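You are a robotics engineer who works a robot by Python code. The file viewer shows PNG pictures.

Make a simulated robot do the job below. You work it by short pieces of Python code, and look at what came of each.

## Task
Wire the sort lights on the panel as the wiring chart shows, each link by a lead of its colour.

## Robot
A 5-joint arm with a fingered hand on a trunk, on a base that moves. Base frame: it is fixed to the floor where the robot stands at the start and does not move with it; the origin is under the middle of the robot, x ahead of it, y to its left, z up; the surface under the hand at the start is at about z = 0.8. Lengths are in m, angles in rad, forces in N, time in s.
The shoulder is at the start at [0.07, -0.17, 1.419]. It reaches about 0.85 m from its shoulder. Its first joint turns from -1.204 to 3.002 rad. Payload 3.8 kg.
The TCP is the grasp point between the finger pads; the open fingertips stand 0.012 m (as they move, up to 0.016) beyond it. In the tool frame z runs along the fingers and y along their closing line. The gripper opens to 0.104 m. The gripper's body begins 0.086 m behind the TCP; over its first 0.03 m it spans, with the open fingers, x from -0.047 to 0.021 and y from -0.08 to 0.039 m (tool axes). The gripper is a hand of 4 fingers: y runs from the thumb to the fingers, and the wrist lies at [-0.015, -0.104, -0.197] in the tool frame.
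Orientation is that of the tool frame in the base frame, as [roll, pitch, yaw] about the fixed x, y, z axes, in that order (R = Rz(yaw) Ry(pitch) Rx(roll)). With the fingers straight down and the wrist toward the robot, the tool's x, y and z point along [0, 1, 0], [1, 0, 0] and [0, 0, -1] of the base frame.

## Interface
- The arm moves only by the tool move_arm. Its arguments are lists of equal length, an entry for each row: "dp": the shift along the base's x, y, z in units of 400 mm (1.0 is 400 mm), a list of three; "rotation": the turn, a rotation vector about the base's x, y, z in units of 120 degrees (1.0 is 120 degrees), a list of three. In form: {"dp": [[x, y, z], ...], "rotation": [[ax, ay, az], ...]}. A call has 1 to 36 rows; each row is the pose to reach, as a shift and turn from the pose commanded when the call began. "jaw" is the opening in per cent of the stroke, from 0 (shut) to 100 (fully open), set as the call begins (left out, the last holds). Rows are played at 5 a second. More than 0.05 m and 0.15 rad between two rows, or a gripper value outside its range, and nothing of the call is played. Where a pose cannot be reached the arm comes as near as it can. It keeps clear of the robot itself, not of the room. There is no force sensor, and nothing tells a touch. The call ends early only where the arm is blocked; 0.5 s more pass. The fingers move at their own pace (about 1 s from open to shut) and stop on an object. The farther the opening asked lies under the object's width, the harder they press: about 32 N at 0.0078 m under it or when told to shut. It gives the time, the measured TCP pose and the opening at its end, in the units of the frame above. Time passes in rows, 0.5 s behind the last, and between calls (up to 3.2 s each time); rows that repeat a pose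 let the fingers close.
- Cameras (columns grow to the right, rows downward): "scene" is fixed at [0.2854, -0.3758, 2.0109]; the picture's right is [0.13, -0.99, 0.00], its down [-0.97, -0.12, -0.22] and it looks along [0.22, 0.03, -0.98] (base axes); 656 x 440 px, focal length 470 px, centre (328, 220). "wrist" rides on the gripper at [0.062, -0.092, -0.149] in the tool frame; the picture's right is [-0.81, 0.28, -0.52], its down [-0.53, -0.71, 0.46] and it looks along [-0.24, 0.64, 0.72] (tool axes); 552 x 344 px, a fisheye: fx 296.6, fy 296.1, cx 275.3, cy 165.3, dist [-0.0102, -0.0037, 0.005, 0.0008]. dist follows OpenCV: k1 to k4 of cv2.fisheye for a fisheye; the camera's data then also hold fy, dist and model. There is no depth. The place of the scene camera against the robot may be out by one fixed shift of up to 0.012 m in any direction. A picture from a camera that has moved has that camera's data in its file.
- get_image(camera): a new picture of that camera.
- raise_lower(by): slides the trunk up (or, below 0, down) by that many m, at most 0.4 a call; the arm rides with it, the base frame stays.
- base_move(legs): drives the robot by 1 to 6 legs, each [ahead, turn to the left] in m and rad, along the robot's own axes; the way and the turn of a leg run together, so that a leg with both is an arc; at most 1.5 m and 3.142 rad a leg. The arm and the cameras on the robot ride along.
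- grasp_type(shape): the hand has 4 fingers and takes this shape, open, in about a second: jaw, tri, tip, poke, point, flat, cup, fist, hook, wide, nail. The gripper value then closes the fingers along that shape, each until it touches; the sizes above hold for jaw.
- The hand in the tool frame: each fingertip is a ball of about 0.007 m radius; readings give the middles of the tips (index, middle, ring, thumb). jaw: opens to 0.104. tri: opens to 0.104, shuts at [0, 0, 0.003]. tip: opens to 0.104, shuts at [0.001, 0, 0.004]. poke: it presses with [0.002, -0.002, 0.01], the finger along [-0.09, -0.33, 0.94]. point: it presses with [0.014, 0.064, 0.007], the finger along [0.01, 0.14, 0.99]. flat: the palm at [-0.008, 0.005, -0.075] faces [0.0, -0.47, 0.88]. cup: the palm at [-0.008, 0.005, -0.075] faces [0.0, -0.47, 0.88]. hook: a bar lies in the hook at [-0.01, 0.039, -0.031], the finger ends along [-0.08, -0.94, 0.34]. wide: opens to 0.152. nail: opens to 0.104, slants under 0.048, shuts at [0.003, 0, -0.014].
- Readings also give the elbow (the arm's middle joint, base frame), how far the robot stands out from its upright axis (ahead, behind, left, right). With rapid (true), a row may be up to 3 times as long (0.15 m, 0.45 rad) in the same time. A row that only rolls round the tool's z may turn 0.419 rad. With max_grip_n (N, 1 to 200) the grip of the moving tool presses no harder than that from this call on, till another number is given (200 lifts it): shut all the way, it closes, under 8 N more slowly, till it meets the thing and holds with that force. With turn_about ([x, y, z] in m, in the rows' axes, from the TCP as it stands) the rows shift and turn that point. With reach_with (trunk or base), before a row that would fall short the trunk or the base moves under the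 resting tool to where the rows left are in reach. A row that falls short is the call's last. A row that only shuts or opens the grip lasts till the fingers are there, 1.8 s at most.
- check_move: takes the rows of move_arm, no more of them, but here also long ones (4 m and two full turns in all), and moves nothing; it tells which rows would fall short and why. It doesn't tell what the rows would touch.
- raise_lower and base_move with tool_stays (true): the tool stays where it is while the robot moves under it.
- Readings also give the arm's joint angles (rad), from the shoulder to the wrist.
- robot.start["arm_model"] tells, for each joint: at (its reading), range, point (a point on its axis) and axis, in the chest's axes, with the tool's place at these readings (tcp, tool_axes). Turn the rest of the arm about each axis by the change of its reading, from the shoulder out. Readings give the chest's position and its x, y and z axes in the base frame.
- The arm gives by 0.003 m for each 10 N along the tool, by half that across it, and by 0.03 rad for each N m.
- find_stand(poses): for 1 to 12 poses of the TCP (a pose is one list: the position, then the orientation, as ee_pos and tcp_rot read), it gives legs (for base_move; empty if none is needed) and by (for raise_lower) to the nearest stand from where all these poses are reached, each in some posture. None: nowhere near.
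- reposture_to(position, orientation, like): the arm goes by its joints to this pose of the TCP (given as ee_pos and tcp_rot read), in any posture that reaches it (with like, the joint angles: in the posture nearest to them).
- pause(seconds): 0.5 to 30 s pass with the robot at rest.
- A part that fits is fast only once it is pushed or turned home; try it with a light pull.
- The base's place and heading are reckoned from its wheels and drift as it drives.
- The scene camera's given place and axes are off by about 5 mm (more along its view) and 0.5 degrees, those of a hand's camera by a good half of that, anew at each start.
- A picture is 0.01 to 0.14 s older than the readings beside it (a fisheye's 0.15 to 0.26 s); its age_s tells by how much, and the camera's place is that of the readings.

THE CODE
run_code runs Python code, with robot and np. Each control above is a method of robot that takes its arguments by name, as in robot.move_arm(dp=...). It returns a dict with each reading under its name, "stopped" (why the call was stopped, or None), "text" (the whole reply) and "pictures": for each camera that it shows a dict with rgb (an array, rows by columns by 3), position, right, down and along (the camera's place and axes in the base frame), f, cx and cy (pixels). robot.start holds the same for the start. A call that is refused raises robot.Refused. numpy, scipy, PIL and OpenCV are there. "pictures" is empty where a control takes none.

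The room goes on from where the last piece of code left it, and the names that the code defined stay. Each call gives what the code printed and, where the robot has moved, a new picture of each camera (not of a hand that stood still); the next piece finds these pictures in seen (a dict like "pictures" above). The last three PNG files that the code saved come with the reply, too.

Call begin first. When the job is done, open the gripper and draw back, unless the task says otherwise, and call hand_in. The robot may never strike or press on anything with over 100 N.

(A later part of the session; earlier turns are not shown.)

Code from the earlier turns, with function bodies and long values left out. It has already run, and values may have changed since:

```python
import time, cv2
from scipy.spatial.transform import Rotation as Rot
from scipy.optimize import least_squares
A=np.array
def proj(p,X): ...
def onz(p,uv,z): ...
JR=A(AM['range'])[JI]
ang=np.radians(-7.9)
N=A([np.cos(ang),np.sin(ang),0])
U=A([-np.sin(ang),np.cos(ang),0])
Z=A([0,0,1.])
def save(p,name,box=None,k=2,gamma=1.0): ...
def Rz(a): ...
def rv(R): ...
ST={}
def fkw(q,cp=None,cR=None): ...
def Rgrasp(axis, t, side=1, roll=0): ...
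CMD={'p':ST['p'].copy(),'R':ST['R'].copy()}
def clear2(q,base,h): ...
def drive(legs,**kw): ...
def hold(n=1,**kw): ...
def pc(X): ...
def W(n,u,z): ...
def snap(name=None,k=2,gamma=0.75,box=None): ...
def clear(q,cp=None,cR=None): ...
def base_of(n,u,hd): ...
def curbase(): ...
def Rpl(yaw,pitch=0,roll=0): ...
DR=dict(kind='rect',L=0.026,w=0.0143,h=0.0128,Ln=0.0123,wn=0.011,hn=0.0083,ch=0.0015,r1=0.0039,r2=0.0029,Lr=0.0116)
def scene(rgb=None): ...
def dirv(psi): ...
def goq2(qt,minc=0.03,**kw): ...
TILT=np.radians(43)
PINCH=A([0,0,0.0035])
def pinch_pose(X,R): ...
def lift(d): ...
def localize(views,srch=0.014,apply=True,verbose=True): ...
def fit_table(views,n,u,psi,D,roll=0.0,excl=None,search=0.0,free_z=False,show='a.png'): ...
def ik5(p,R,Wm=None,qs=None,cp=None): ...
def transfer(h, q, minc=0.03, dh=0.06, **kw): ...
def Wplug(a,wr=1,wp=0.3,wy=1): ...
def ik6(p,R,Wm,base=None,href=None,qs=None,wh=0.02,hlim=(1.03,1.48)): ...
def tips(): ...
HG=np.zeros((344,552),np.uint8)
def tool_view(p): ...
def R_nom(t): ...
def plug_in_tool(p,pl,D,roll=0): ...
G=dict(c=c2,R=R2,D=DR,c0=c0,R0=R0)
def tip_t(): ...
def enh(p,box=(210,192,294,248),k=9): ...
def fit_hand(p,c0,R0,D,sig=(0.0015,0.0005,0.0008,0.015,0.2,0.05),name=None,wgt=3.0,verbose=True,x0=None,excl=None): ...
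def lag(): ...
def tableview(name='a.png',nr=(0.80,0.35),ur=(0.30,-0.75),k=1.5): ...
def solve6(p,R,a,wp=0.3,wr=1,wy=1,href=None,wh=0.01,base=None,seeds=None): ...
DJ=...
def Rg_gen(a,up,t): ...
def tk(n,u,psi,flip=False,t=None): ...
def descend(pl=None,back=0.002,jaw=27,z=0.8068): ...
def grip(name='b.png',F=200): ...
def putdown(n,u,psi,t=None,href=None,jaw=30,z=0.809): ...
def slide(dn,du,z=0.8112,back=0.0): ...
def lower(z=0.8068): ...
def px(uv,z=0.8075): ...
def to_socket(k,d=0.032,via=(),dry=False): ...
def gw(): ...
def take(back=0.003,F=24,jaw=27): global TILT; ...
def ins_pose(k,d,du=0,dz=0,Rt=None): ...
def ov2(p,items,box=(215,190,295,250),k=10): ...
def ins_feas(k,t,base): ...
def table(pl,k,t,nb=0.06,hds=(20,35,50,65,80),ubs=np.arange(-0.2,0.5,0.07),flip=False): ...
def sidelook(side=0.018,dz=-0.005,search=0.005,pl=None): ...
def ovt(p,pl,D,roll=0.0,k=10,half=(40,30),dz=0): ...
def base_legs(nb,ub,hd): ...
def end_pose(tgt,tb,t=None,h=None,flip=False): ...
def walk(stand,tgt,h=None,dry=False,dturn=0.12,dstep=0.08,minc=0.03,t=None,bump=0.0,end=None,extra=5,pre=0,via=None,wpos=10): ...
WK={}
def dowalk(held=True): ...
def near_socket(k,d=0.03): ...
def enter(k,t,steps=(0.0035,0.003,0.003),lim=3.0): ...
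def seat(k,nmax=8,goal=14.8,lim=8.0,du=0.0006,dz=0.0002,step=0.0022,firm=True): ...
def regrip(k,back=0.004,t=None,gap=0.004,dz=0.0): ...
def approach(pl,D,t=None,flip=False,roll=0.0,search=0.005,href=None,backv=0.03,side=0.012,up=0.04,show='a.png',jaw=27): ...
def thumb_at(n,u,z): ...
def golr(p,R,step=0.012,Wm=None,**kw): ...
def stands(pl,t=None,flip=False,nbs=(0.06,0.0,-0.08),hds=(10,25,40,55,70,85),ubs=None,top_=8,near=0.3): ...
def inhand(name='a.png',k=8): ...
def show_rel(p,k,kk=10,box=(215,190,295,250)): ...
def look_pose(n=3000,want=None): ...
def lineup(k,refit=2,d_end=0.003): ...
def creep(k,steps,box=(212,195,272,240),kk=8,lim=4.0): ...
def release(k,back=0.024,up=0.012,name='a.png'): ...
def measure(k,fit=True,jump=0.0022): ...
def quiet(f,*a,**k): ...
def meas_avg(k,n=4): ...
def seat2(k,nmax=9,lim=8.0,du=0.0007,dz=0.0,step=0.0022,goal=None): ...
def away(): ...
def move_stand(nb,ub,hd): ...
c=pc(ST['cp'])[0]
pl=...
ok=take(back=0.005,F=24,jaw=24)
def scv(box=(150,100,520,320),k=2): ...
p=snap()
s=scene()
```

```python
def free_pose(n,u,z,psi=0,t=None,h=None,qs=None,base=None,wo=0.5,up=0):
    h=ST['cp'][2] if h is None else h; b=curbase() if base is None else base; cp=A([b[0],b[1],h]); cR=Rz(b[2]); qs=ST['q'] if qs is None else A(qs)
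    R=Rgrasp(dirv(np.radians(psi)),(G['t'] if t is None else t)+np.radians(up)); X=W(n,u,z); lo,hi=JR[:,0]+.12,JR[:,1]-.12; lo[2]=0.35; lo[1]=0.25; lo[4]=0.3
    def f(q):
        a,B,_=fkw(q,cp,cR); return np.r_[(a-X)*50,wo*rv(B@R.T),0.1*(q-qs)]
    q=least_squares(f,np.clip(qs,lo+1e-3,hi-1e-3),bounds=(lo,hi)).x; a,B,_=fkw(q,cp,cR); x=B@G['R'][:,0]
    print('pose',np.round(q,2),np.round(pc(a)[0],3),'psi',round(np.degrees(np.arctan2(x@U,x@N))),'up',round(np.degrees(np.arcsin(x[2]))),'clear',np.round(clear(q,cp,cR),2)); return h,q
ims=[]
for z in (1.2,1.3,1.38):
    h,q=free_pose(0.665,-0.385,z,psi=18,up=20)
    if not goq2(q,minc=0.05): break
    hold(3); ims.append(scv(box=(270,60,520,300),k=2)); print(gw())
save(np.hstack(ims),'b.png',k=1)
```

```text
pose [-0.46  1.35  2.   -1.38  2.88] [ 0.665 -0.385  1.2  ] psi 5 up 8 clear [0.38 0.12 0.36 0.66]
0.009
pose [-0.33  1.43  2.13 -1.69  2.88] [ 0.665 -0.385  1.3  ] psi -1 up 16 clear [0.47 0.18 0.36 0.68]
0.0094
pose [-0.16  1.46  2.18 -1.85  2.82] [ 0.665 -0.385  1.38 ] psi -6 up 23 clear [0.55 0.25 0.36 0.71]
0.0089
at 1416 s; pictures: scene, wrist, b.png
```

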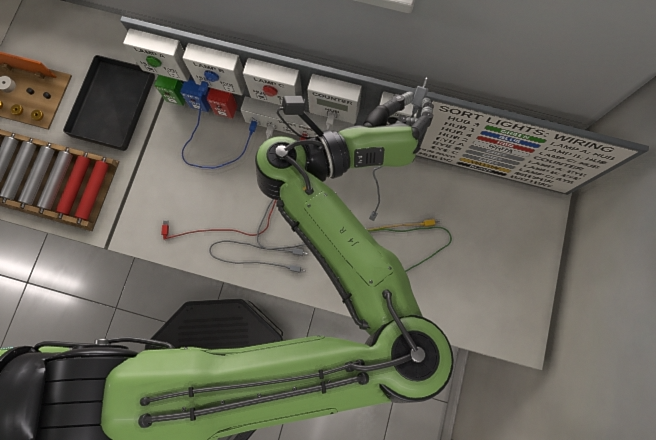

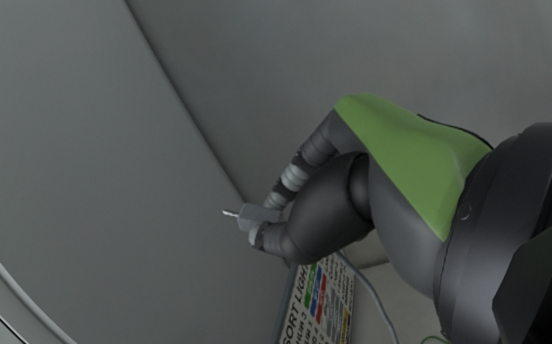

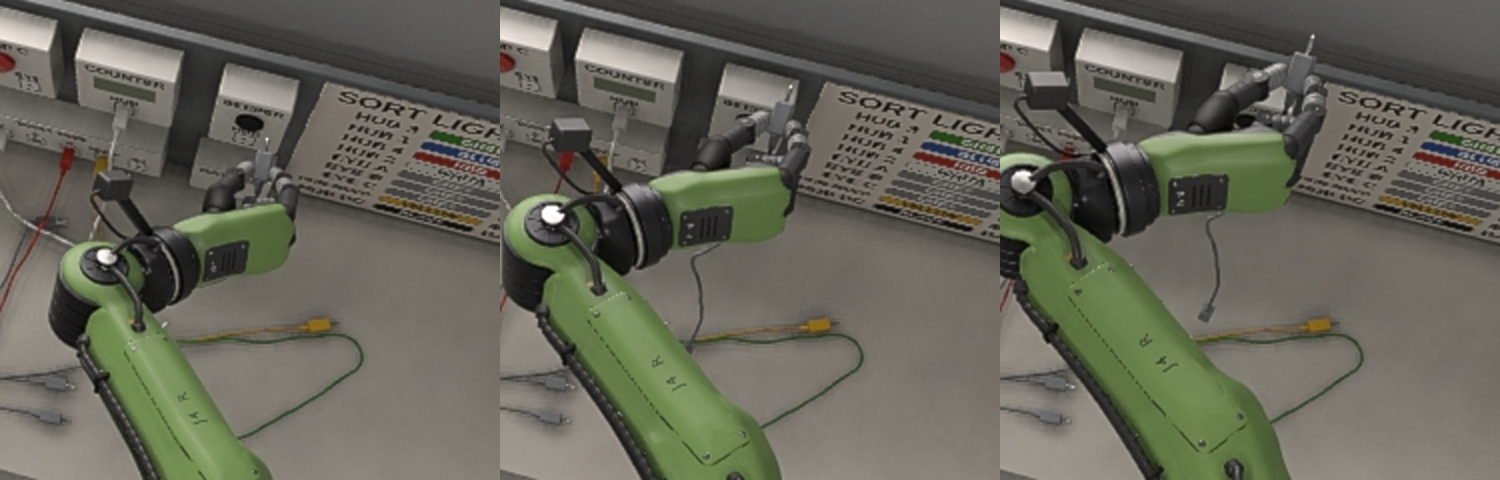

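```python
h,q=free_pose(0.56,-0.33,1.41,psi=10,up=20); ok=goq2(q,minc=0.05)
ST_EC=(0.06,0.37,40); tb=base_of(ST_EC[0],ST_EC[1],np.radians(ST_EC[2]))
end=free_pose(0.56,0.21,1.40,psi=10,up=20,base=tb,h=1.47)
walk(ST_EC,None,end=end,dry=True,extra=1,wpos=15)
```

```text
pose [-0.24  1.55  2.39 -1.89  2.88] [ 0.641 -0.319  1.39 ] psi 6 up 22 clear [0.55 0.27 0.36 0.69]
pose [-0.32  1.55  2.39 -1.89  2.88] [0.711 0.27  1.348] psi 28 up 18 clear [0.52 0.21 0.84 0.47]
[0.0, 0.11] h 1.48 [-0.25, 1.61, 2.3, -1.93, 2.07] [0.68, -0.3, 1.39] psi 13 up -15 c 0.232
[0.0, 0.11] h 1.48 [-0.29, 1.66, 2.2, -1.93, 1.28] [0.7, -0.28, 1.38] psi -9 up -49 c 0.219
[0.0, 0.11] h 1.48 [-0.38, 1.66, 2.05, -1.93, 0.65] [0.73, -0.26, 1.38] psi -64 up -52 c 0.219
[0.0, 0.11] h 1.48 [-0.46, 1.64, 1.83, -1.93, 0.31] [0.76, -0.26, 1.38] psi -89 up -36 c 0.184
[0.0, 0.11] h 1.48 [-0.5, 1.58, 1.52, -1.93, 0.3] [0.79, -0.27, 1.37] psi -98 up -31 c 0.136
[0.0, 0.11] h 1.48 [-0.39, 1.48, 1.11, -1.93, 0.3] [0.8, -0.3, 1.38] psi -111 up -35 c 0.121
[0.0, 0.11] h 1.48 [-0.09, 1.43, 0.57, -1.93, 0.3] [0.76, -0.33, 1.38] psi -132 up -48 c 0.142
[0.0, 0.11] h 1.48 [-0.04, 1.41, 0.25, -1.93, 0.3] [0.73, -0.3, 1.38] psi -143 up -48 c 0.151
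[0.0, 0.11] h 1.48 [-0.29, 1.34, 0.25, -1.93, 0.3] [0.74, -0.26, 1.38] psi -134 up -33 c 0.109
[0.0, 0.11] h 1.48 [-0.55, 1.22, 0.25, -1.93, 0.3] [0.74, -0.23, 1.38] psi -128 up -18 c 0.074
[0.0, 0.11] h 1.48 [-0.71, 1.13, 0.25, -1.93, 0.3] [0.74, -0.19, 1.38] psi -125 up -8 c 0.054
[0.07, 0.0] h 1.48 [-0.75, 1.12, 0.25, -1.93, 0.3] [0.74, -0.13, 1.39] psi -125 up -6 c 0.054
[0.07, 0.0] h 1.48 [-0.77, 1.11, 0.25, -1.93, 0.3] [0.73, -0.06, 1.39] psi -125 up -5 c 0.054
[0.07, 0.0] h 1.48 [-0.78, 1.11, 0.25, -1.93, 0.3] [0.73, 0.01, 1.39] psi -125 up -4 c 0.054
[0.07, 0.0] h 1.48 [-0.79, 1.11, 0.25, -1.93, 0.3] [0.73, 0.08, 1.39] psi -125 up -4 c 0.054
[0.07, 0.0] h 1.48 [-0.76, 1.11, 0.25, -1.93, 0.31] [0.73, 0.15, 1.39] psi -125 up -5 c 0.054
[0.0, -0.11] h 1.48 [-0.51, 1.2, 0.25, -1.93, 0.3] [0.73, 0.13, 1.36] psi -130 up -19 c 0.057
[0.0, -0.11] h 1.48 [-0.35, 1.3, 0.39, -1.93, 0.3] [0.76, 0.12, 1.35] psi -129 up -30 c 0.065
[0.0, -0.11] h 1.48 [-0.48, 1.37, 0.83, -1.93, 0.3] [0.8, 0.13, 1.35] psi -114 up -27 c 0.076
[0.0, -0.11] h 1.48 [-0.66, 1.5, 1.32, -1.93, 0.3] [0.82, 0.18, 1.34] psi -97 up -22 c 0.078
[0.0, -0.11] h 1.48 [-0.63, 1.61, 1.7, -1.93, 0.38] [0.8, 0.23, 1.34] psi -82 up -31 c 0.105
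[0.0, -0.11] h 1.48 [-0.51, 1.66, 2.02, -1.93, 0.79] [0.77, 0.26, 1.34] psi -50 up -52 c 0.155
[0.0, -0.11] h 1.48 [-0.39, 1.65, 2.23, -1.93, 1.47] [0.74, 0.26, 1.35] psi 14 up -48 c 0.184
[0.0, -0.11] h 1.48 [-0.33, 1.61, 2.37, -1.9, 2.2] [0.71, 0.25, 1.35] psi 34 up -14 c 0.175
[0, 0] h 1.47 [-0.32, 1.55, 2.39, -1.89, 2.88] [0.71, 0.27, 1.35] psi 28 up 18 c 0.190
walk [[0.0, 1.26], [0.36, 0.0], [0.0, -0.88]] ok
at 1420 s; pictures: scene, wrist
```

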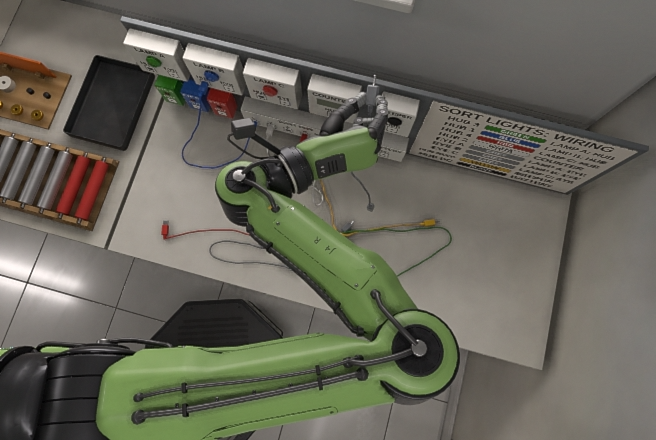

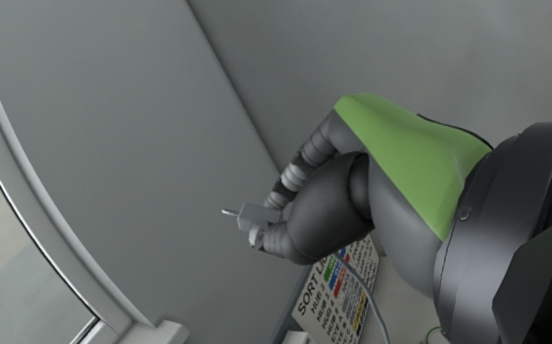

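```python
WK['steps']=None
s=scene()
for z in (0.82,0.86,0.9,0.94): print(z,np.round(pc(onz(s,[(370,207)],z))[0],3))
print(pc(ST['p']),np.round(ST['q'],2))
b=A(curbase()); off=Rz(-b[2])@(ST['p']-A([b[0],b[1],0])); b2=b+A([-0.15*np.cos(b[2]),-0.15*np.sin(b[2]),0])
for a in np.arange(0,1.0,0.15): print(round(np.degrees(b2[2]+a-ang)),np.round(pc(A([b2[0],b2[1],0])+Rz(b2[2]+a)@off)[0],3),np.round(clear2(ST['q'],b2+[0,0,a],ST['cp'][2]),2))
```

```text
0.82 [ 0.642 -0.371  0.82 ]
0.86 [ 0.631 -0.37   0.86 ]
0.9 [ 0.62  -0.369  0.9  ]
0.94 [ 0.61  -0.368  0.94 ]
[[ 0.6429 -0.3214  1.3907]] [-0.23  1.55  2.39 -1.88  2.88]
18 [ 0.501 -0.369  1.391] [0.55 0.36 0.31 0.72]
27 [ 0.544 -0.279  1.391] [0.55 0.33 0.35 0.68]
36 [ 0.573 -0.183  1.391] [0.55 0.32 0.41 0.64]
44 [ 0.587 -0.084  1.391] [0.55 0.31 0.47 0.6 ]
53 [0.587 0.016 1.391] [0.55 0.31 0.53 0.55]
61 [0.572 0.115 1.391] [0.55 0.31 0.61 0.52]
70 [0.542 0.21  1.391] [0.55 0.33 0.68 0.51]
at 1424 s; pictures: none, as the robot has not moved
```

```python
ims=[]
for i in range(3): drive([[-0.055,0]])
ims.append(scv(box=(100,60,480,320),k=1.3))
for i in range(8):
    if drive([[0,0.118]])['stopped']: break
    if i in (3,7): ims.append(scv(box=(100,60,480,320),k=1.3))
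print(gw(),np.round(pc(ST['p']),3),np.round(pc(ST['cp']),3),np.degrees(curbase()[2]-ang)); save(np.hstack(ims),'b.png',k=1)
```

```text
0.0097 [[0.516 0.235 1.392]] [[-0.09  -0.038  1.482]] 72.47684103099016
at 1440 s; pictures: scene, wrist, b.png
```

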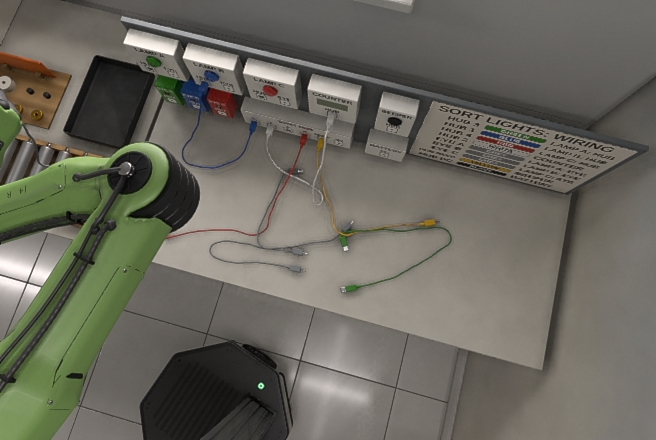

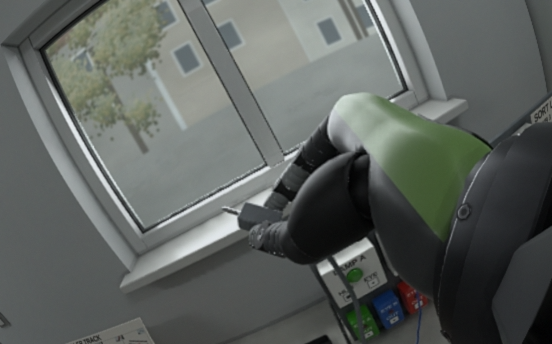

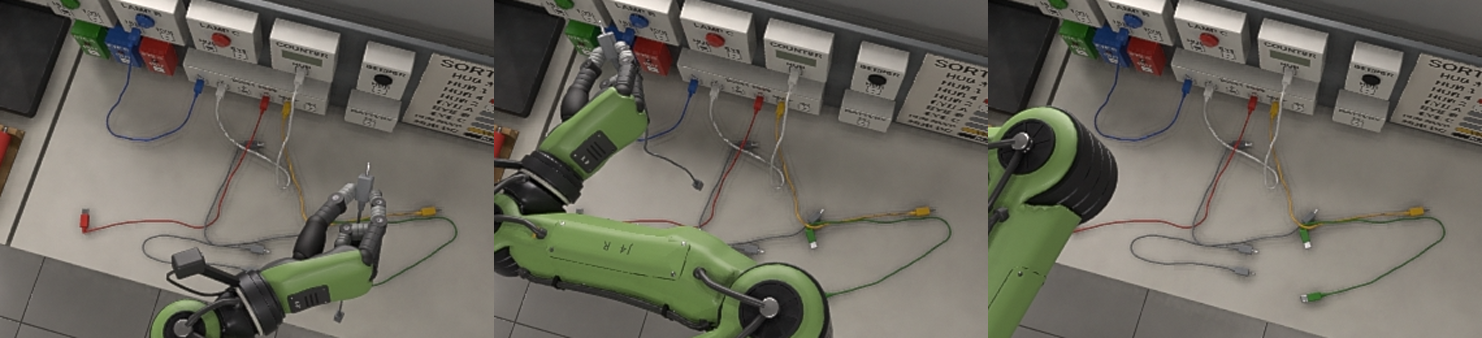

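```python
lift(-0.05); lift(-0.045); ims=[]
for i in range(4):
    drive([[0,-0.09]]); lift(-0.035); ims.append(scv(box=(100,80,400,290),k=1.3))
print(gw(),np.round(pc(ST['p']),3),np.round(pc(ST['cp']),3),np.degrees(curbase()[2]-ang)); save(np.hstack(ims),'b.png',k=1)
```

```text
0.009 [[0.573 0.002 1.155]] [[-0.091 -0.04   1.251]] 51.82988532678632
at 1455 s; pictures: scene, wrist, b.png
```

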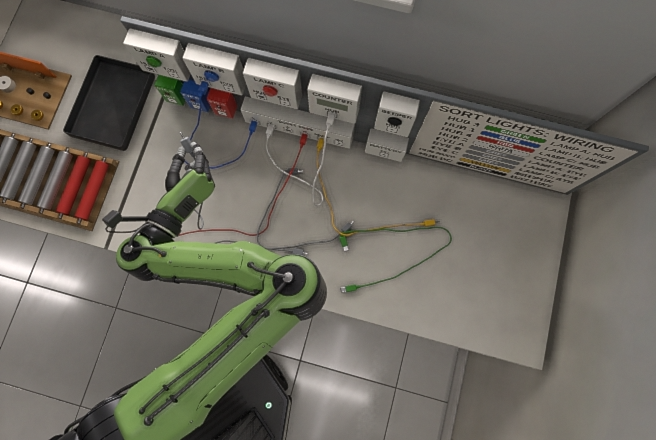

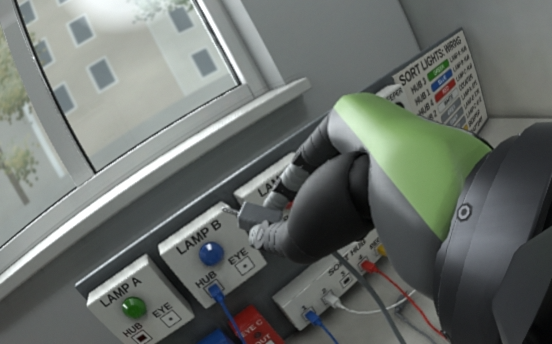

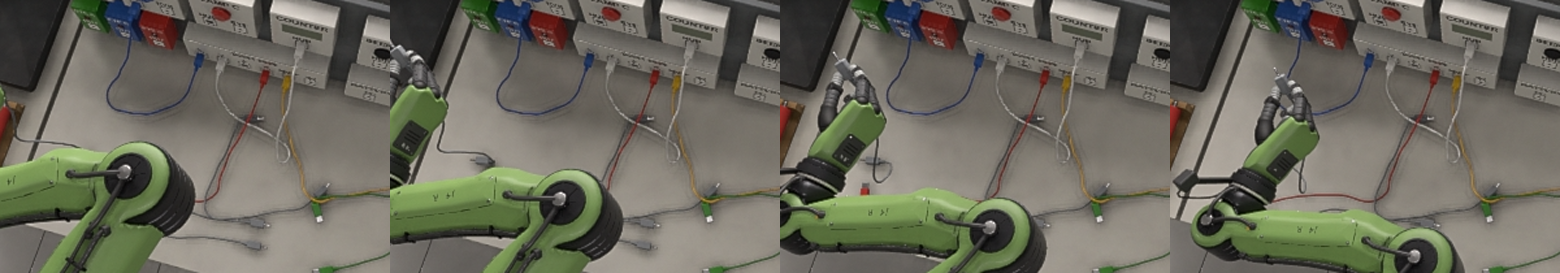

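```python
ims=[]
for i in range(3):
    drive([[0,-0.075]]); lift(0.02); ims.append(scv(box=(100,100,400,290),k=1.7))
print(gw(),np.round(pc(ST['p']),3),np.degrees(curbase()[2]-ang)); save(np.hstack(ims),'b.png',k=1)
```

```text
0.009 [[ 0.567 -0.148  1.216]] 38.88042760041795
at 1462 s; pictures: scene, wrist, b.png
```

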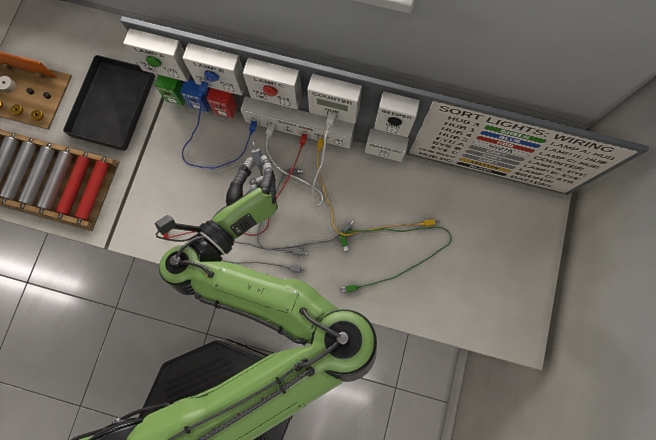

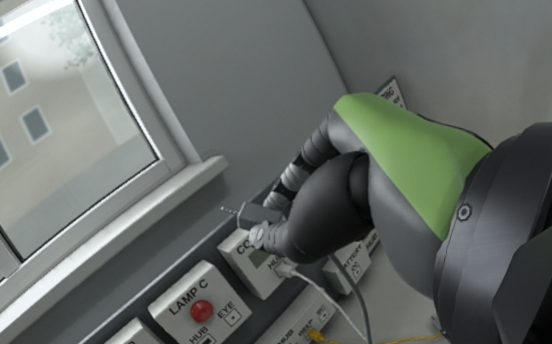

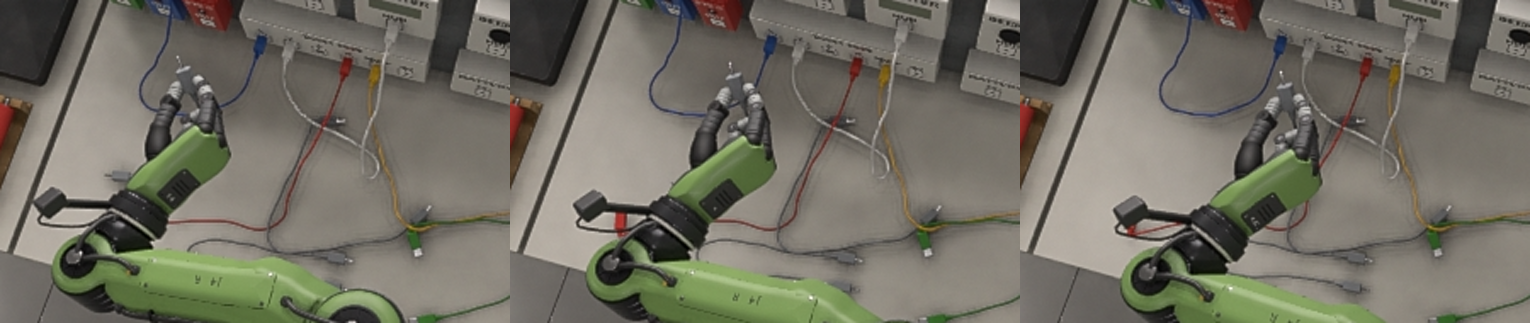

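```python
h,q=free_pose(0.56,-0.12,1.03,psi=20,up=0); ok=goq2(q,minc=0.05)
walk((0.06,0.39,41),(0.645,0.21,0.90,8),dry=True,extra=3,bump=0.04,via=(-0.03,0.0))
```

```text
pose [-0.05  0.9   2.17 -1.77  2.37] [ 0.56 -0.12  1.03] psi 22 up 0 clear [0.21 0.19 0.48 0.38]
end h 1.275 [-0.55  1.06  2.15 -1.72  2.94] [0. 0. 0.]
[0.0, 0.11] h 1.35 [-0.15, 0.94, 2.08, -1.83, 2.5] [0.56, -0.11, 1.03] psi 17 up -4 c 0.185
[0.0, 0.11] h 1.38 [-0.24, 0.96, 1.99, -1.89, 2.62] [0.56, -0.1, 1.03] psi 13 up -7 c 0.189
[0.0, 0.11] h 1.41 [-0.34, 0.97, 1.89, -1.92, 2.73] [0.56, -0.1, 1.03] psi 9 up -8 c 0.186
[0.0, 0.11] h 1.43 [-0.42, 0.96, 1.79, -1.93, 2.81] [0.56, -0.09, 1.03] psi 7 up -8 c 0.182
[0.0, 0.11] h 1.46 [-0.5, 0.95, 1.69, -1.93, 2.88] [0.56, -0.08, 1.03] psi 7 up -9 c 0.179
[0.08, 0.0] h 1.47 [-0.57, 0.9, 1.67, -1.93, 2.91] [0.56, -0.04, 1.03] psi 4 up -10 c 0.176
[0.08, 0.0] h 1.48 [-0.62, 0.87, 1.65, -1.93, 2.92] [0.57, -0.0, 1.02] psi 1 up -12 c 0.174
[0.08, 0.0] h 1.48 [-0.66, 0.83, 1.62, -1.93, 2.92] [0.57, 0.03, 1.01] psi -2 up -14 c 0.162
[0.08, 0.0] h 1.48 [-0.69, 0.8, 1.57, -1.93, 2.92] [0.58, 0.07, 0.99] psi -5 up -15 c 0.144
[0.08, 0.0] h 1.46 [-0.72, 0.78, 1.52, -1.93, 2.92] [0.6, 0.11, 0.97] psi -9 up -15 c 0.121
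[0.08, 0.0] h 1.44 [-0.75, 0.77, 1.47, -1.93, 2.92] [0.61, 0.15, 0.95] psi -11 up -15 c 0.087
[0.0, -0.1] h 1.42 [-0.7, 0.82, 1.58, -1.93, 2.92] [0.62, 0.15, 0.94] psi -11 up -15 c 0.066
[0.0, -0.1] h 1.40 [-0.65, 0.86, 1.7, -1.93, 2.92] [0.62, 0.16, 0.94] psi -9 up -14 c 0.055
[0.0, -0.1] h 1.38 [-0.61, 0.9, 1.82, -1.89, 2.92] [0.62, 0.17, 0.93] psi -6 up -12 c 0.046
[0.0, -0.1] h 1.36 [-0.56, 0.94, 1.94, -1.83, 2.92] [0.63, 0.18, 0.93] psi -2 up -9 c 0.039
[0.0, -0.1] h 1.33 [-0.52, 0.96, 2.05, -1.74, 2.92] [0.63, 0.18, 0.92] psi 1 up -5 c 0.039
[0, 0] h 1.31 [-0.53, 0.99, 2.09, -1.74, 2.92] [0.63, 0.19, 0.92] psi 4 up -4 c 0.053
[0, 0] h 1.30 [-0.54, 1.03, 2.12, -1.74, 2.92] [0.64, 0.2, 0.92] psi 6 up -3 c 0.050
[0, 0] h 1.27 [-0.55, 1.06, 2.15, -1.72, 2.94] [0.64, 0.21, 0.9] psi 9 up -2 c 0.034
walk [[0.0, 0.56], [0.46, 0.0], [0.0, -0.52]] ok
at 1465 s; pictures: scene, wrist
```

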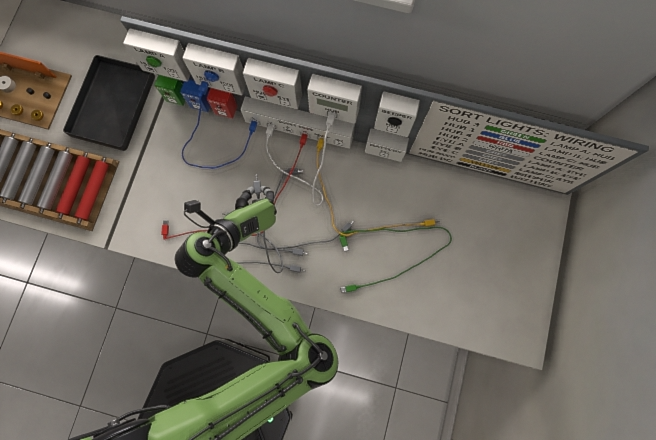

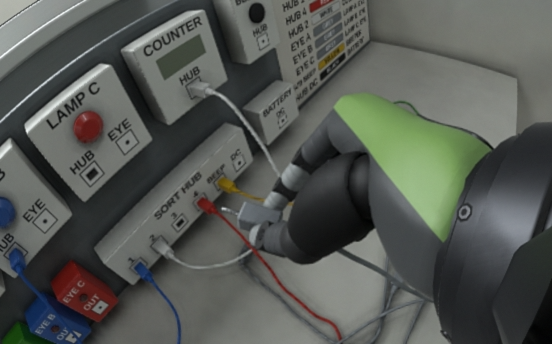

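```python
hold(1); localize([snap()],0.014)
ok=walk((0.06,0.39,41),(0.64,0.215,0.905,8),extra=3,bump=0.04,via=(-0.04,0.0))
if ok: p=inhand(); localize([p],0.012); sc=tableview('b.png')
```

```text
loc ['LBe', 'LCh', 'LCe', 'EC', 'H3', 'HDC'] shift mm [ 1.3 -0.9 -0.8] yaw deg 0.2 rms 0.11 sig [0.6 0.6 0.5 1.9]
end h 1.274 [-0.54  1.06  2.18 -1.75  2.94] [0. 0. 0.]
walked [0.056 0.385 1.274] 41.2 tool [0.634 0.212 0.905] gw 0.0082
in hand: centre [ 6.1 -0.6 -0.5] roll,pitch,yaw [-0.8 -9.3  1.5] tip [33.2  0.1  3.9] cost 0.24
loc ['LAh', 'EA', 'EB', 'EC'] shift mm [ 0.5 -0.7  0.5] yaw deg 0.13 rms 0.04 sig [0.6 0.5 0.4 2.5]
at 1527 s; pictures: scene, wrist, a.png, b.png
```

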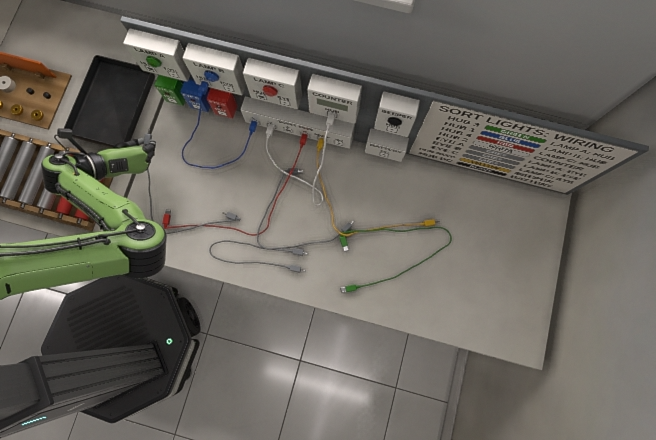

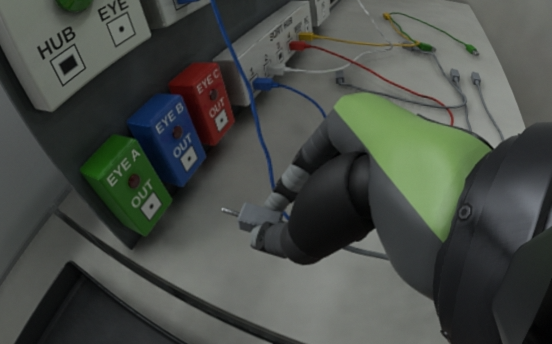

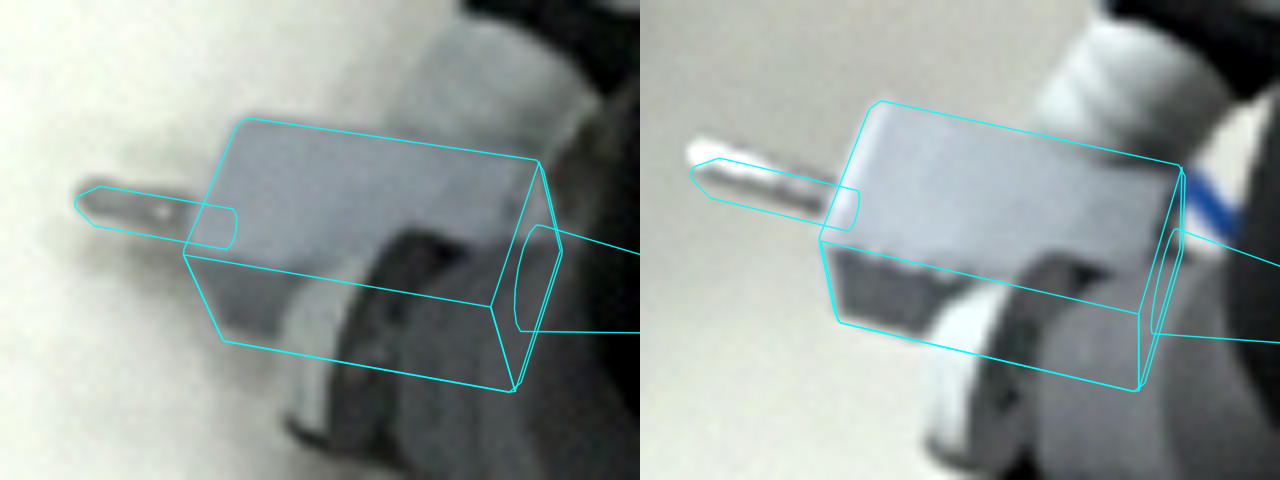

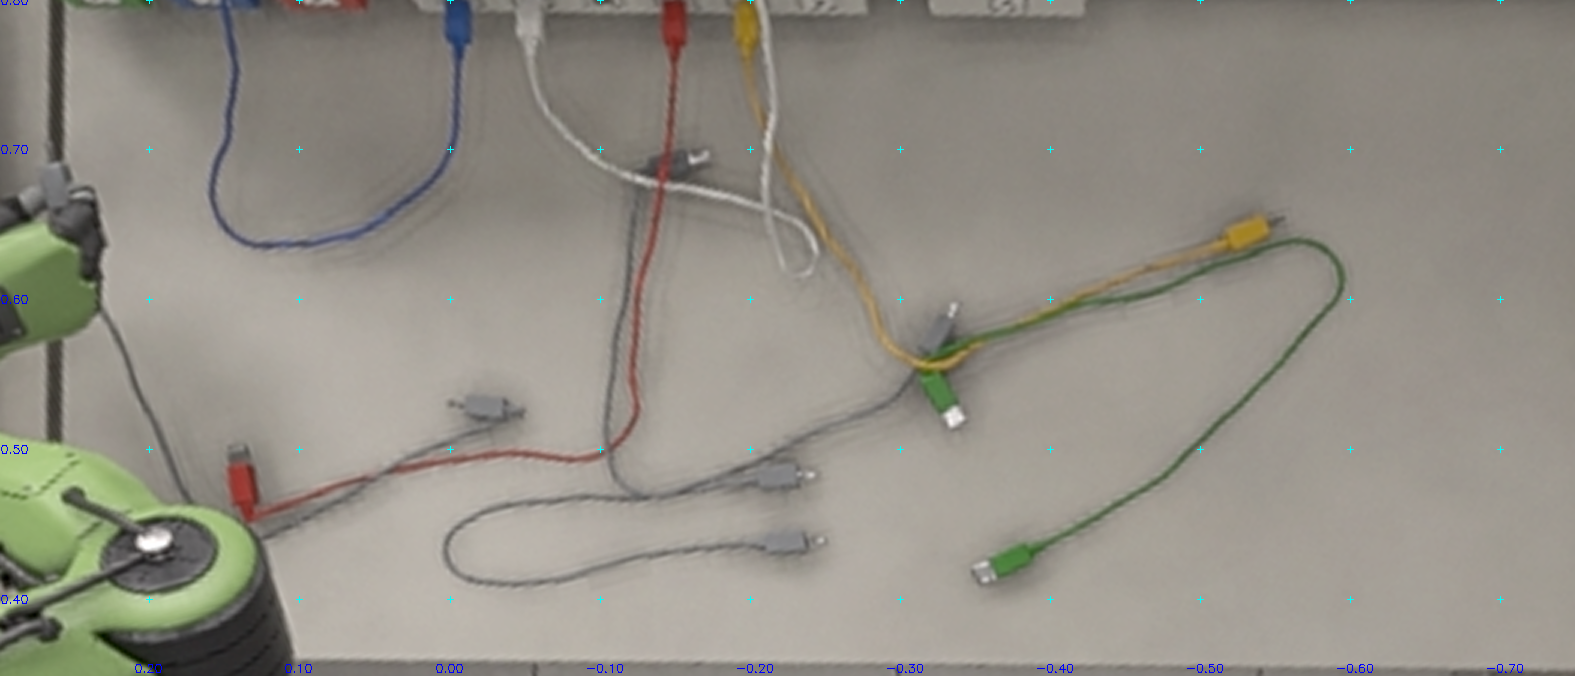

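```python
def goto_tip(X,Rp=None,h=None,minc=0.015,dh=0.02):
    Ri=np.stack([N,U,Z],1)@Rpl(0,0,G['roll'])@G['R'].T if Rp is None else Rp; pi_=X-Ri@tip_t(); Wm=Wplug(N,0.3,1,1)
    if h is None: h,q,B,ep,er=ik6(pi_,Ri,Wm,href=ST['cp'][2],qs=ST['q'],wh=0.003,hlim=(1.03,1.485))
    cp=ST['cp'].copy(); cp[2]=h; q=ik5(pi_,Ri,Wm,qs=ST['q'],cp=cp); B=fkw(q,cp)[1]; q=ik5(X-B@tip_t(),Ri,Wm,qs=q,cp=cp); print('h',round(h,3),np.round(q,2),np.round(np.degrees(Wplug(N,1,1,1)@rv(B@Ri.T)),1))
    return transfer(h,q,minc=minc,dh=dh)
pi_,Ri=ins_pose('EC',-0.003); print(ik6(pi_,Ri,Wplug(N,1,1,1),href=1.3,qs=ST['q'],wh=0.003,hlim=(1.03,1.485))[::4])
if goto_tip(W(0.745,0.19,0.868),h=1.31):
    hold(1); p=snap(); ims=[]
    c,R=fit_hand(p,G['c'],G['R'],G['D'],sig=(0.0015,0.0008,0.0006,0.03,0.1,0.06)); G.update(c=c,R=R); save(ov2(p,[(c,R,G['D'])],box=(210,190,290,250),k=10),'a.png',k=1)
```

```text
(np.float64(1.3896129435348776), array([-0., -0., -0.]))
h 1.31 [-0.15  0.82  1.66 -1.64  2.59] [-0.2 -0.  -0. ]
in hand: centre [ 6.  -0.9  0.6] roll,pitch,yaw [ -2.7 -14.2   5.3] tip [32.5  1.7  7.3] cost 0.15
at 1531 s; pictures: scene, wrist, a.png
```

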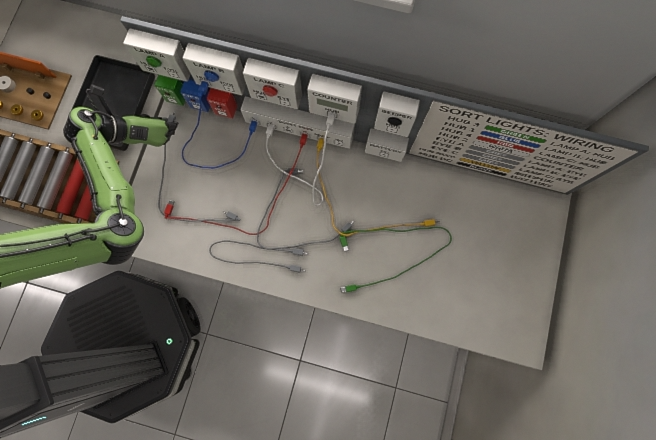

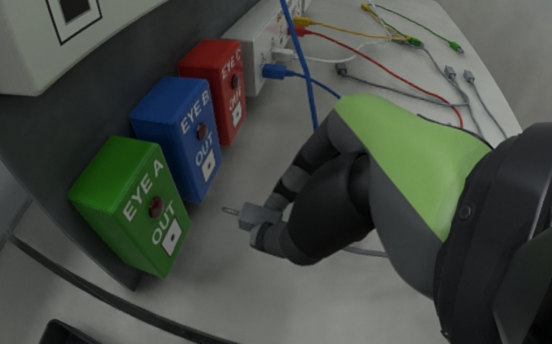

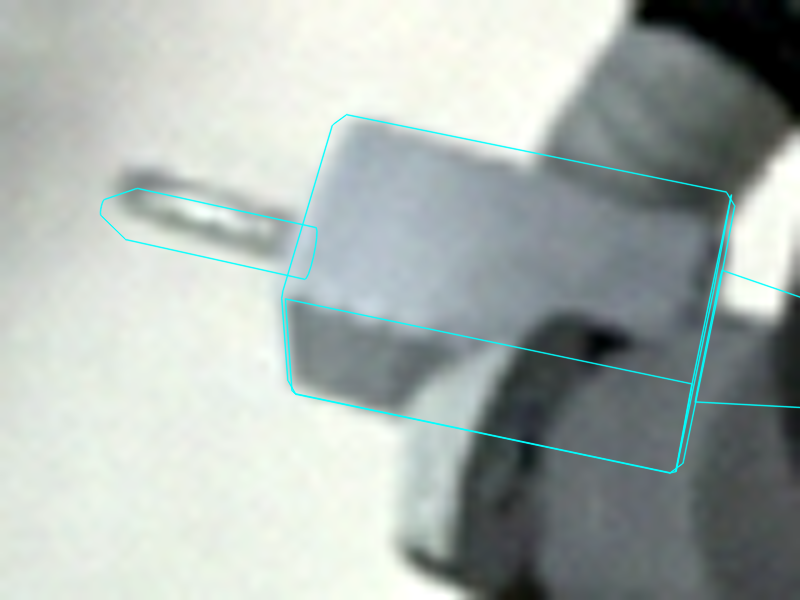

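```python
print(DJ,DR)
def fit_pts(p,pts,lines=(),box=(210,190),k=10,sig=(0.0015,0.0008,0.0005,0.04,0.4,0.15)):
    D=G['D']; v=tool_view(p); Rn=R_nom(TILT); c0,R0=G['c0'],G['R0']; L,w,h=D['L']/2,D['w']/2-0.0003,D['h']/2-0.0003
    if abs(np.cos(G['roll']))<0.7: w,h=h,w
    Q0=Rpl(0,0,G['roll']).T; P={'tip':[L+D['Ln'],0,0],'tff':[L,-w,h],'tfn':[L,w,h],'bfn':[L,w,-h],'trf':[-L,-w,h],'trn':[-L,w,h],'brn':[-L,w,-h],'base':[L,0,0]}
    UV=lambda u:(A(u,float)+0.5)/k-0.5+box
    def pose(x):
        Q=Rn@Rot.from_rotvec(x[3:]).as_matrix()@Rn.T; return PINCH+Q@(c0-PINCH)+Rn@x[:3],Q@R0
    def f(x):
        c,R=pose(x); pr=lambda nm:proj(v,c+R@Q0@A(P[nm]))[0]; out=[]
        for nm,u in pts: out+=list((pr(nm)-UV(u))/0.5)
        for (a,b),u in lines:
            a,b=pr(a),pr(b); d=(b-a)/np.linalg.norm(b-a); e=UV(u)-a; out.append((d[0]*e[1]-d[1]*e[0])/0.4)
        return np.r_[out,x/A(sig)]
    o=least_squares(f,np.zeros(6),x_scale=A(sig)); c,R=pose(o.x); tip=c+R[:,0]*(L+D['Ln'])
    print('pts: centre',np.round(Rn.T@(c-PINCH)*1e3,1),'rpy',np.round(np.degrees(rv(Rn.T@R@Q0)),1),'tip',np.round(Rn.T@(tip-PINCH)*1e3,1),'res',np.round(o.fun,1)); return c,R
c,R=fit_pts(p,[('tip',(112,183)),('tff',(353,118)),('tfn',(290,300)),('bfn',(297,390))],[(('tip','base'),(270,239)),(('tff','trf'),(525,168)),(('tff','trf'),(690,212)),(('tfn','trn'),(450,345)),(('bfn','brn'),(395,415))])
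save(ov2(p,[(c,R,G['D'])],box=(210,190,290,250),k=10),'a.png',k=1)
```

```text
{'kind': 'jack', 'L': 0.0265, 'w': 0.0147, 'h': 0.0135, 'Ln': 0.0142, 'wn': 0.0035, 'hn': 0.0035, 'ch': 0.002, 'r1': 0.0044, 'r2': 0.0027, 'Lr': 0.012, 'rho': 0.0018, 'cw': 0.0008} {'kind': 'rect', 'L': 0.02683037138565374, 'w': 0.015028873313955252, 'h': 0.01372555524169284, 'Ln': 0.012, 'wn': 0.010607801924771483, 'hn': 0.00836358887477381, 'ch': 0.002, 'r1': 0.004656049384276464, 'r2': 0.0025761950276993292, 'Lr': 0.012, 'rho': 0.0021854794815913295, 'cw': 0.0008}
pts: centre [ 5.2 -0.1  0.1] rpy [ -2.8 -16.7   1.5] tip [31.5  0.8  8. ] res [ 1.1  1.6  0.8 -0.5 -0.3 -0.2 -1.9 -0.5  0.3  1.1  0.3 -0.2 -0.9 -0.3  0.5 -0.3 -1.2 -0.7  0.2]
at 1531 s; pictures: a.png
```

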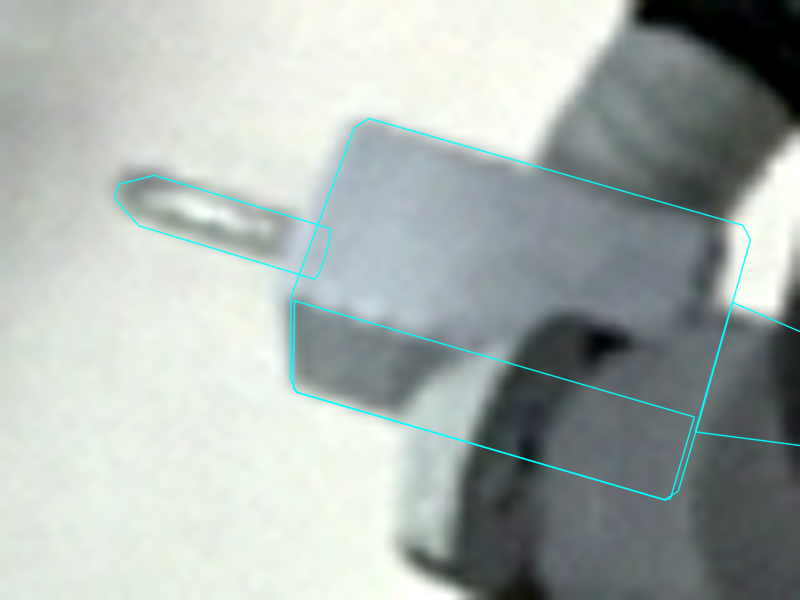

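```python
def relevel(n,u,psi=0,t=None,F=24,z=0.8068):
    t=G['t'] if t is None else t; a=dirv(np.radians(psi)); R=Rgrasp(a,t); p,_=pinch_pose(W(n,u,z),R)
    s_=solve6(p,R,a,href=ST['cp'][2],wy=0.3,wp=1,seeds=[ST['q']],wh=0.003)
    if s_ is None: print('no solution'); return False
    _,h,q,er=s_; print('put h',round(h,3),np.round(q,2),np.round(er,1))
    if abs(er[0])>3 or abs(er[1])>4: print('too askew'); return False
    cp=ST['cp'].copy(); cp[2]=h; B=fkw(q)[1]; qa=ik5(p+0.045*Z,B,qs=q,cp=cp); Wm=Wplug(a,1,0.8,0.3)
    if not transfer(h,qa,minc=0.012,dh=0.02): return False
    golr(p+0.012*Z,B,step=0.008,Wm=Wm); hold(2,jaw=0,max_grip_n=9); golr(p,B,step=0.002,Wm=Wm); hold(1); print('tips z',np.round(tips()[[0,3],2],4),lag(),gw())
    hold(3,jaw=0,max_grip_n=F); return True
def reref():
    p2=snap(); G['ref']=p2; Rn=R_nom(TILT); c=pc(ST['p']+ST['R']@G['c0'])[0]; x=ST['R']@G['R0'][:,0]
    pl2=fit_table([p2],c[0],c[1],np.degrees(np.arctan2(x@U,x@N)),G['D'],roll=G['roll'],excl=HG,show=None); c0,R0=plug_in_tool(p2,pl2,G['D'],G['roll']); print(' table: centre',np.round(Rn.T@(c0-PINCH)*1e3,1),np.round(np.degrees(rv(Rn.T@R0)),1))
    return p2,c0,R0
old=G['ref']
if relevel(0.70,0.185,psi=3):
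    p2,c0,R0=reref(); save(np.hstack([ov2(old,[(G['c0'],G['R0'],DJ)],k=8),ov2(p2,[(c0,R0,DJ)],k=8)]),'a.png',k=1)
```

```text
put h 1.203 [-0.37  0.98  1.88 -1.62  2.82] [0. 0. 0.]
tips z [0.8095 0.8108] [1.1 2.1 3. ] 0.009
plug [0.7076 0.1856 0.8072] 3.8 cost 0.21
 table: centre [ 6.2 -1.9 -2.4] [-0.  -0.2  1.3]
at 1547 s; pictures: scene, wrist, a.png
```

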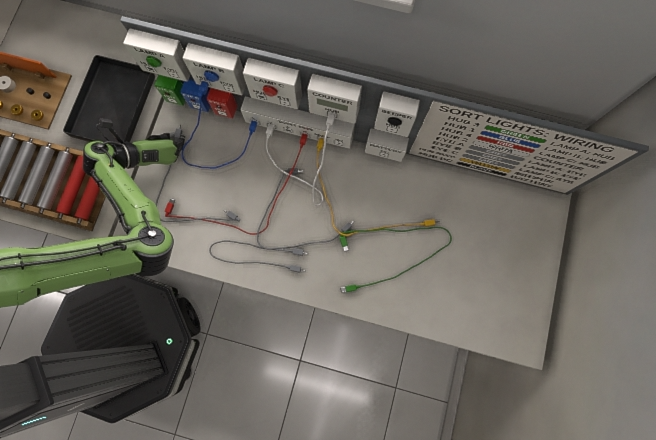

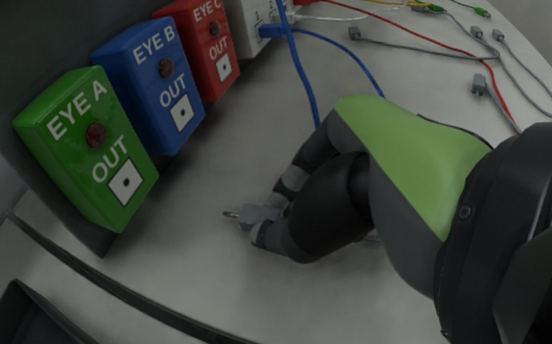

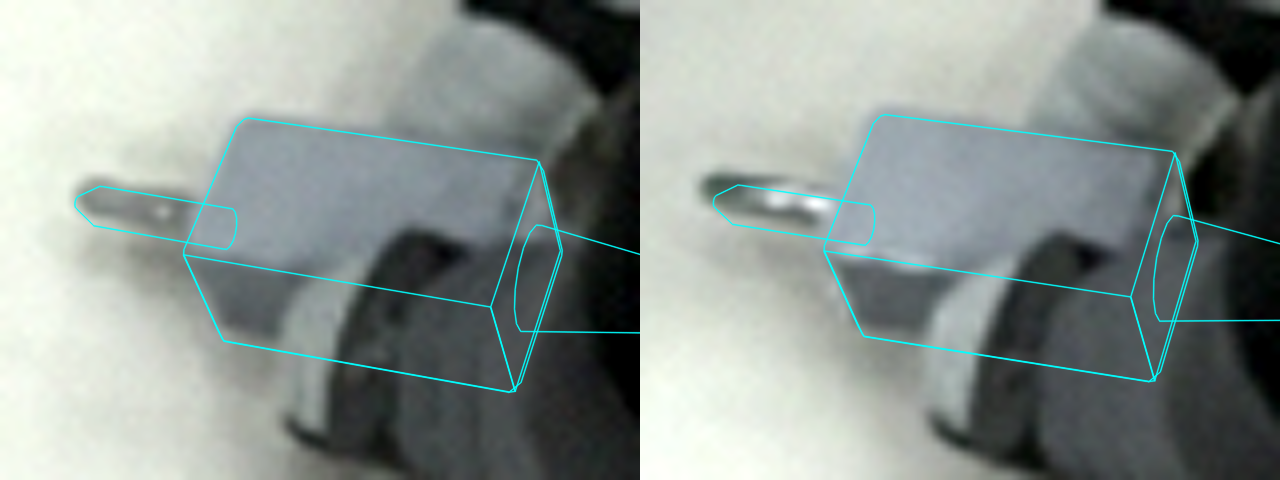

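```python
hold(3,jaw=20); hold(1); p0=snap(); pl=fit_table([p0],0.7076,0.1856,3.8,DJ,show=None,search=0.002); im0=ovt(p0,pl,DJ,k=7,half=(45,30))
save(im0,'b.png',k=1); G['pl']=pl
```

```text
plug [0.7063 0.1888 0.8072] 2.9 cost 0.14
at 1549 s; pictures: scene, wrist, b.png
```

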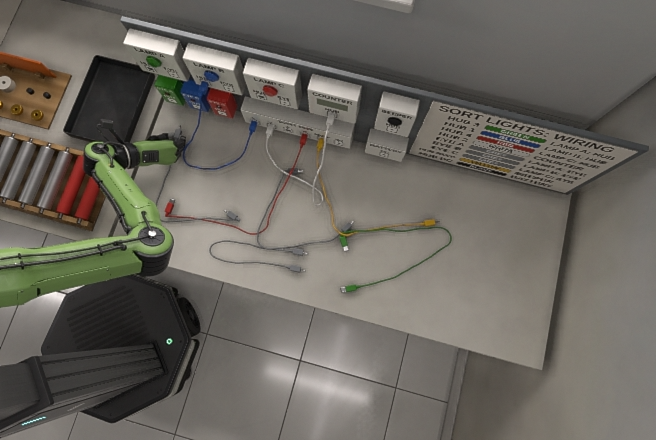

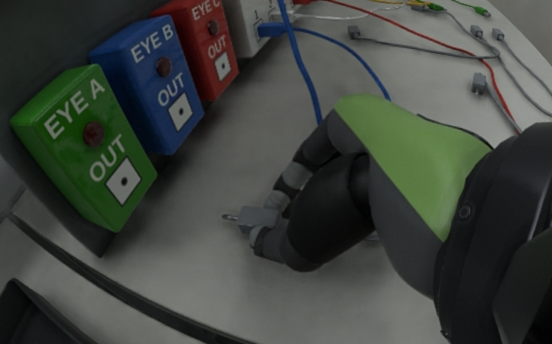

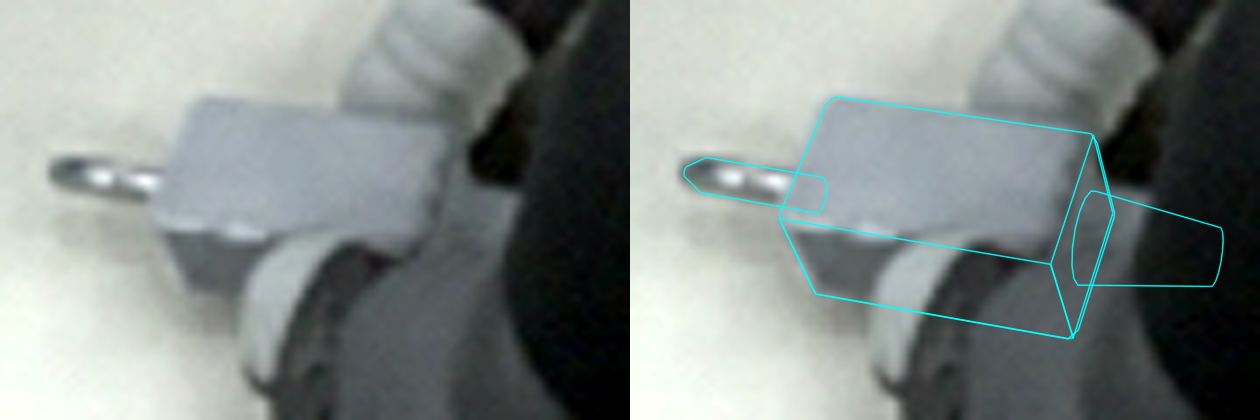

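```python
def regrab(F=24):
    grip(None,F=F); p2=G['ref']; Rn=R_nom(TILT)
    pl2=fit_table([p2],*G['pl'],G['D'],roll=G['roll'],excl=HG,show=None); c0,R0=plug_in_tool(p2,pl2,G['D'],G['roll']); print(' table: centre',np.round(Rn.T@(c0-PINCH)*1e3,1),np.round(np.degrees(rv(Rn.T@R0)),1))
    cl=Rn.T@(c0-PINCH); cl[1]*=0.5; e=rv(Rn.T@R0@Rpl(0,0,G['roll']).T); e[2]*=0.5; G['c0']=PINCH+Rn@cl; G['R0']=Rn@Rot.from_rotvec(e).as_matrix()@Rpl(0,0,G['roll']); G['c'],G['R']=G['c0'],G['R0']
golr(CMD['p']+0.001*N+0.001*U+0.0005*Z,CMD['R'],Wm=np.eye(3)); regrab(); lift(0.055); p=inhand()
```

```text
grip 0.0144 0.0122 [0.0015, 0.0116, 0.0028] [0.0005, -0.0108, 0.002]
plug [0.7068 0.1891 0.8072] 4.0 cost 0.13
 table: centre [ 6.2 -0.4 -1.8] [-0.1 -0.2  1.4]
in hand: centre [ 6.1 -0.1 -2.4] roll,pitch,yaw [-0.3  6.5  2.2] tip [33.4  1.  -5.5] cost 0.22
at 1553 s; pictures: scene, wrist, a.png
```

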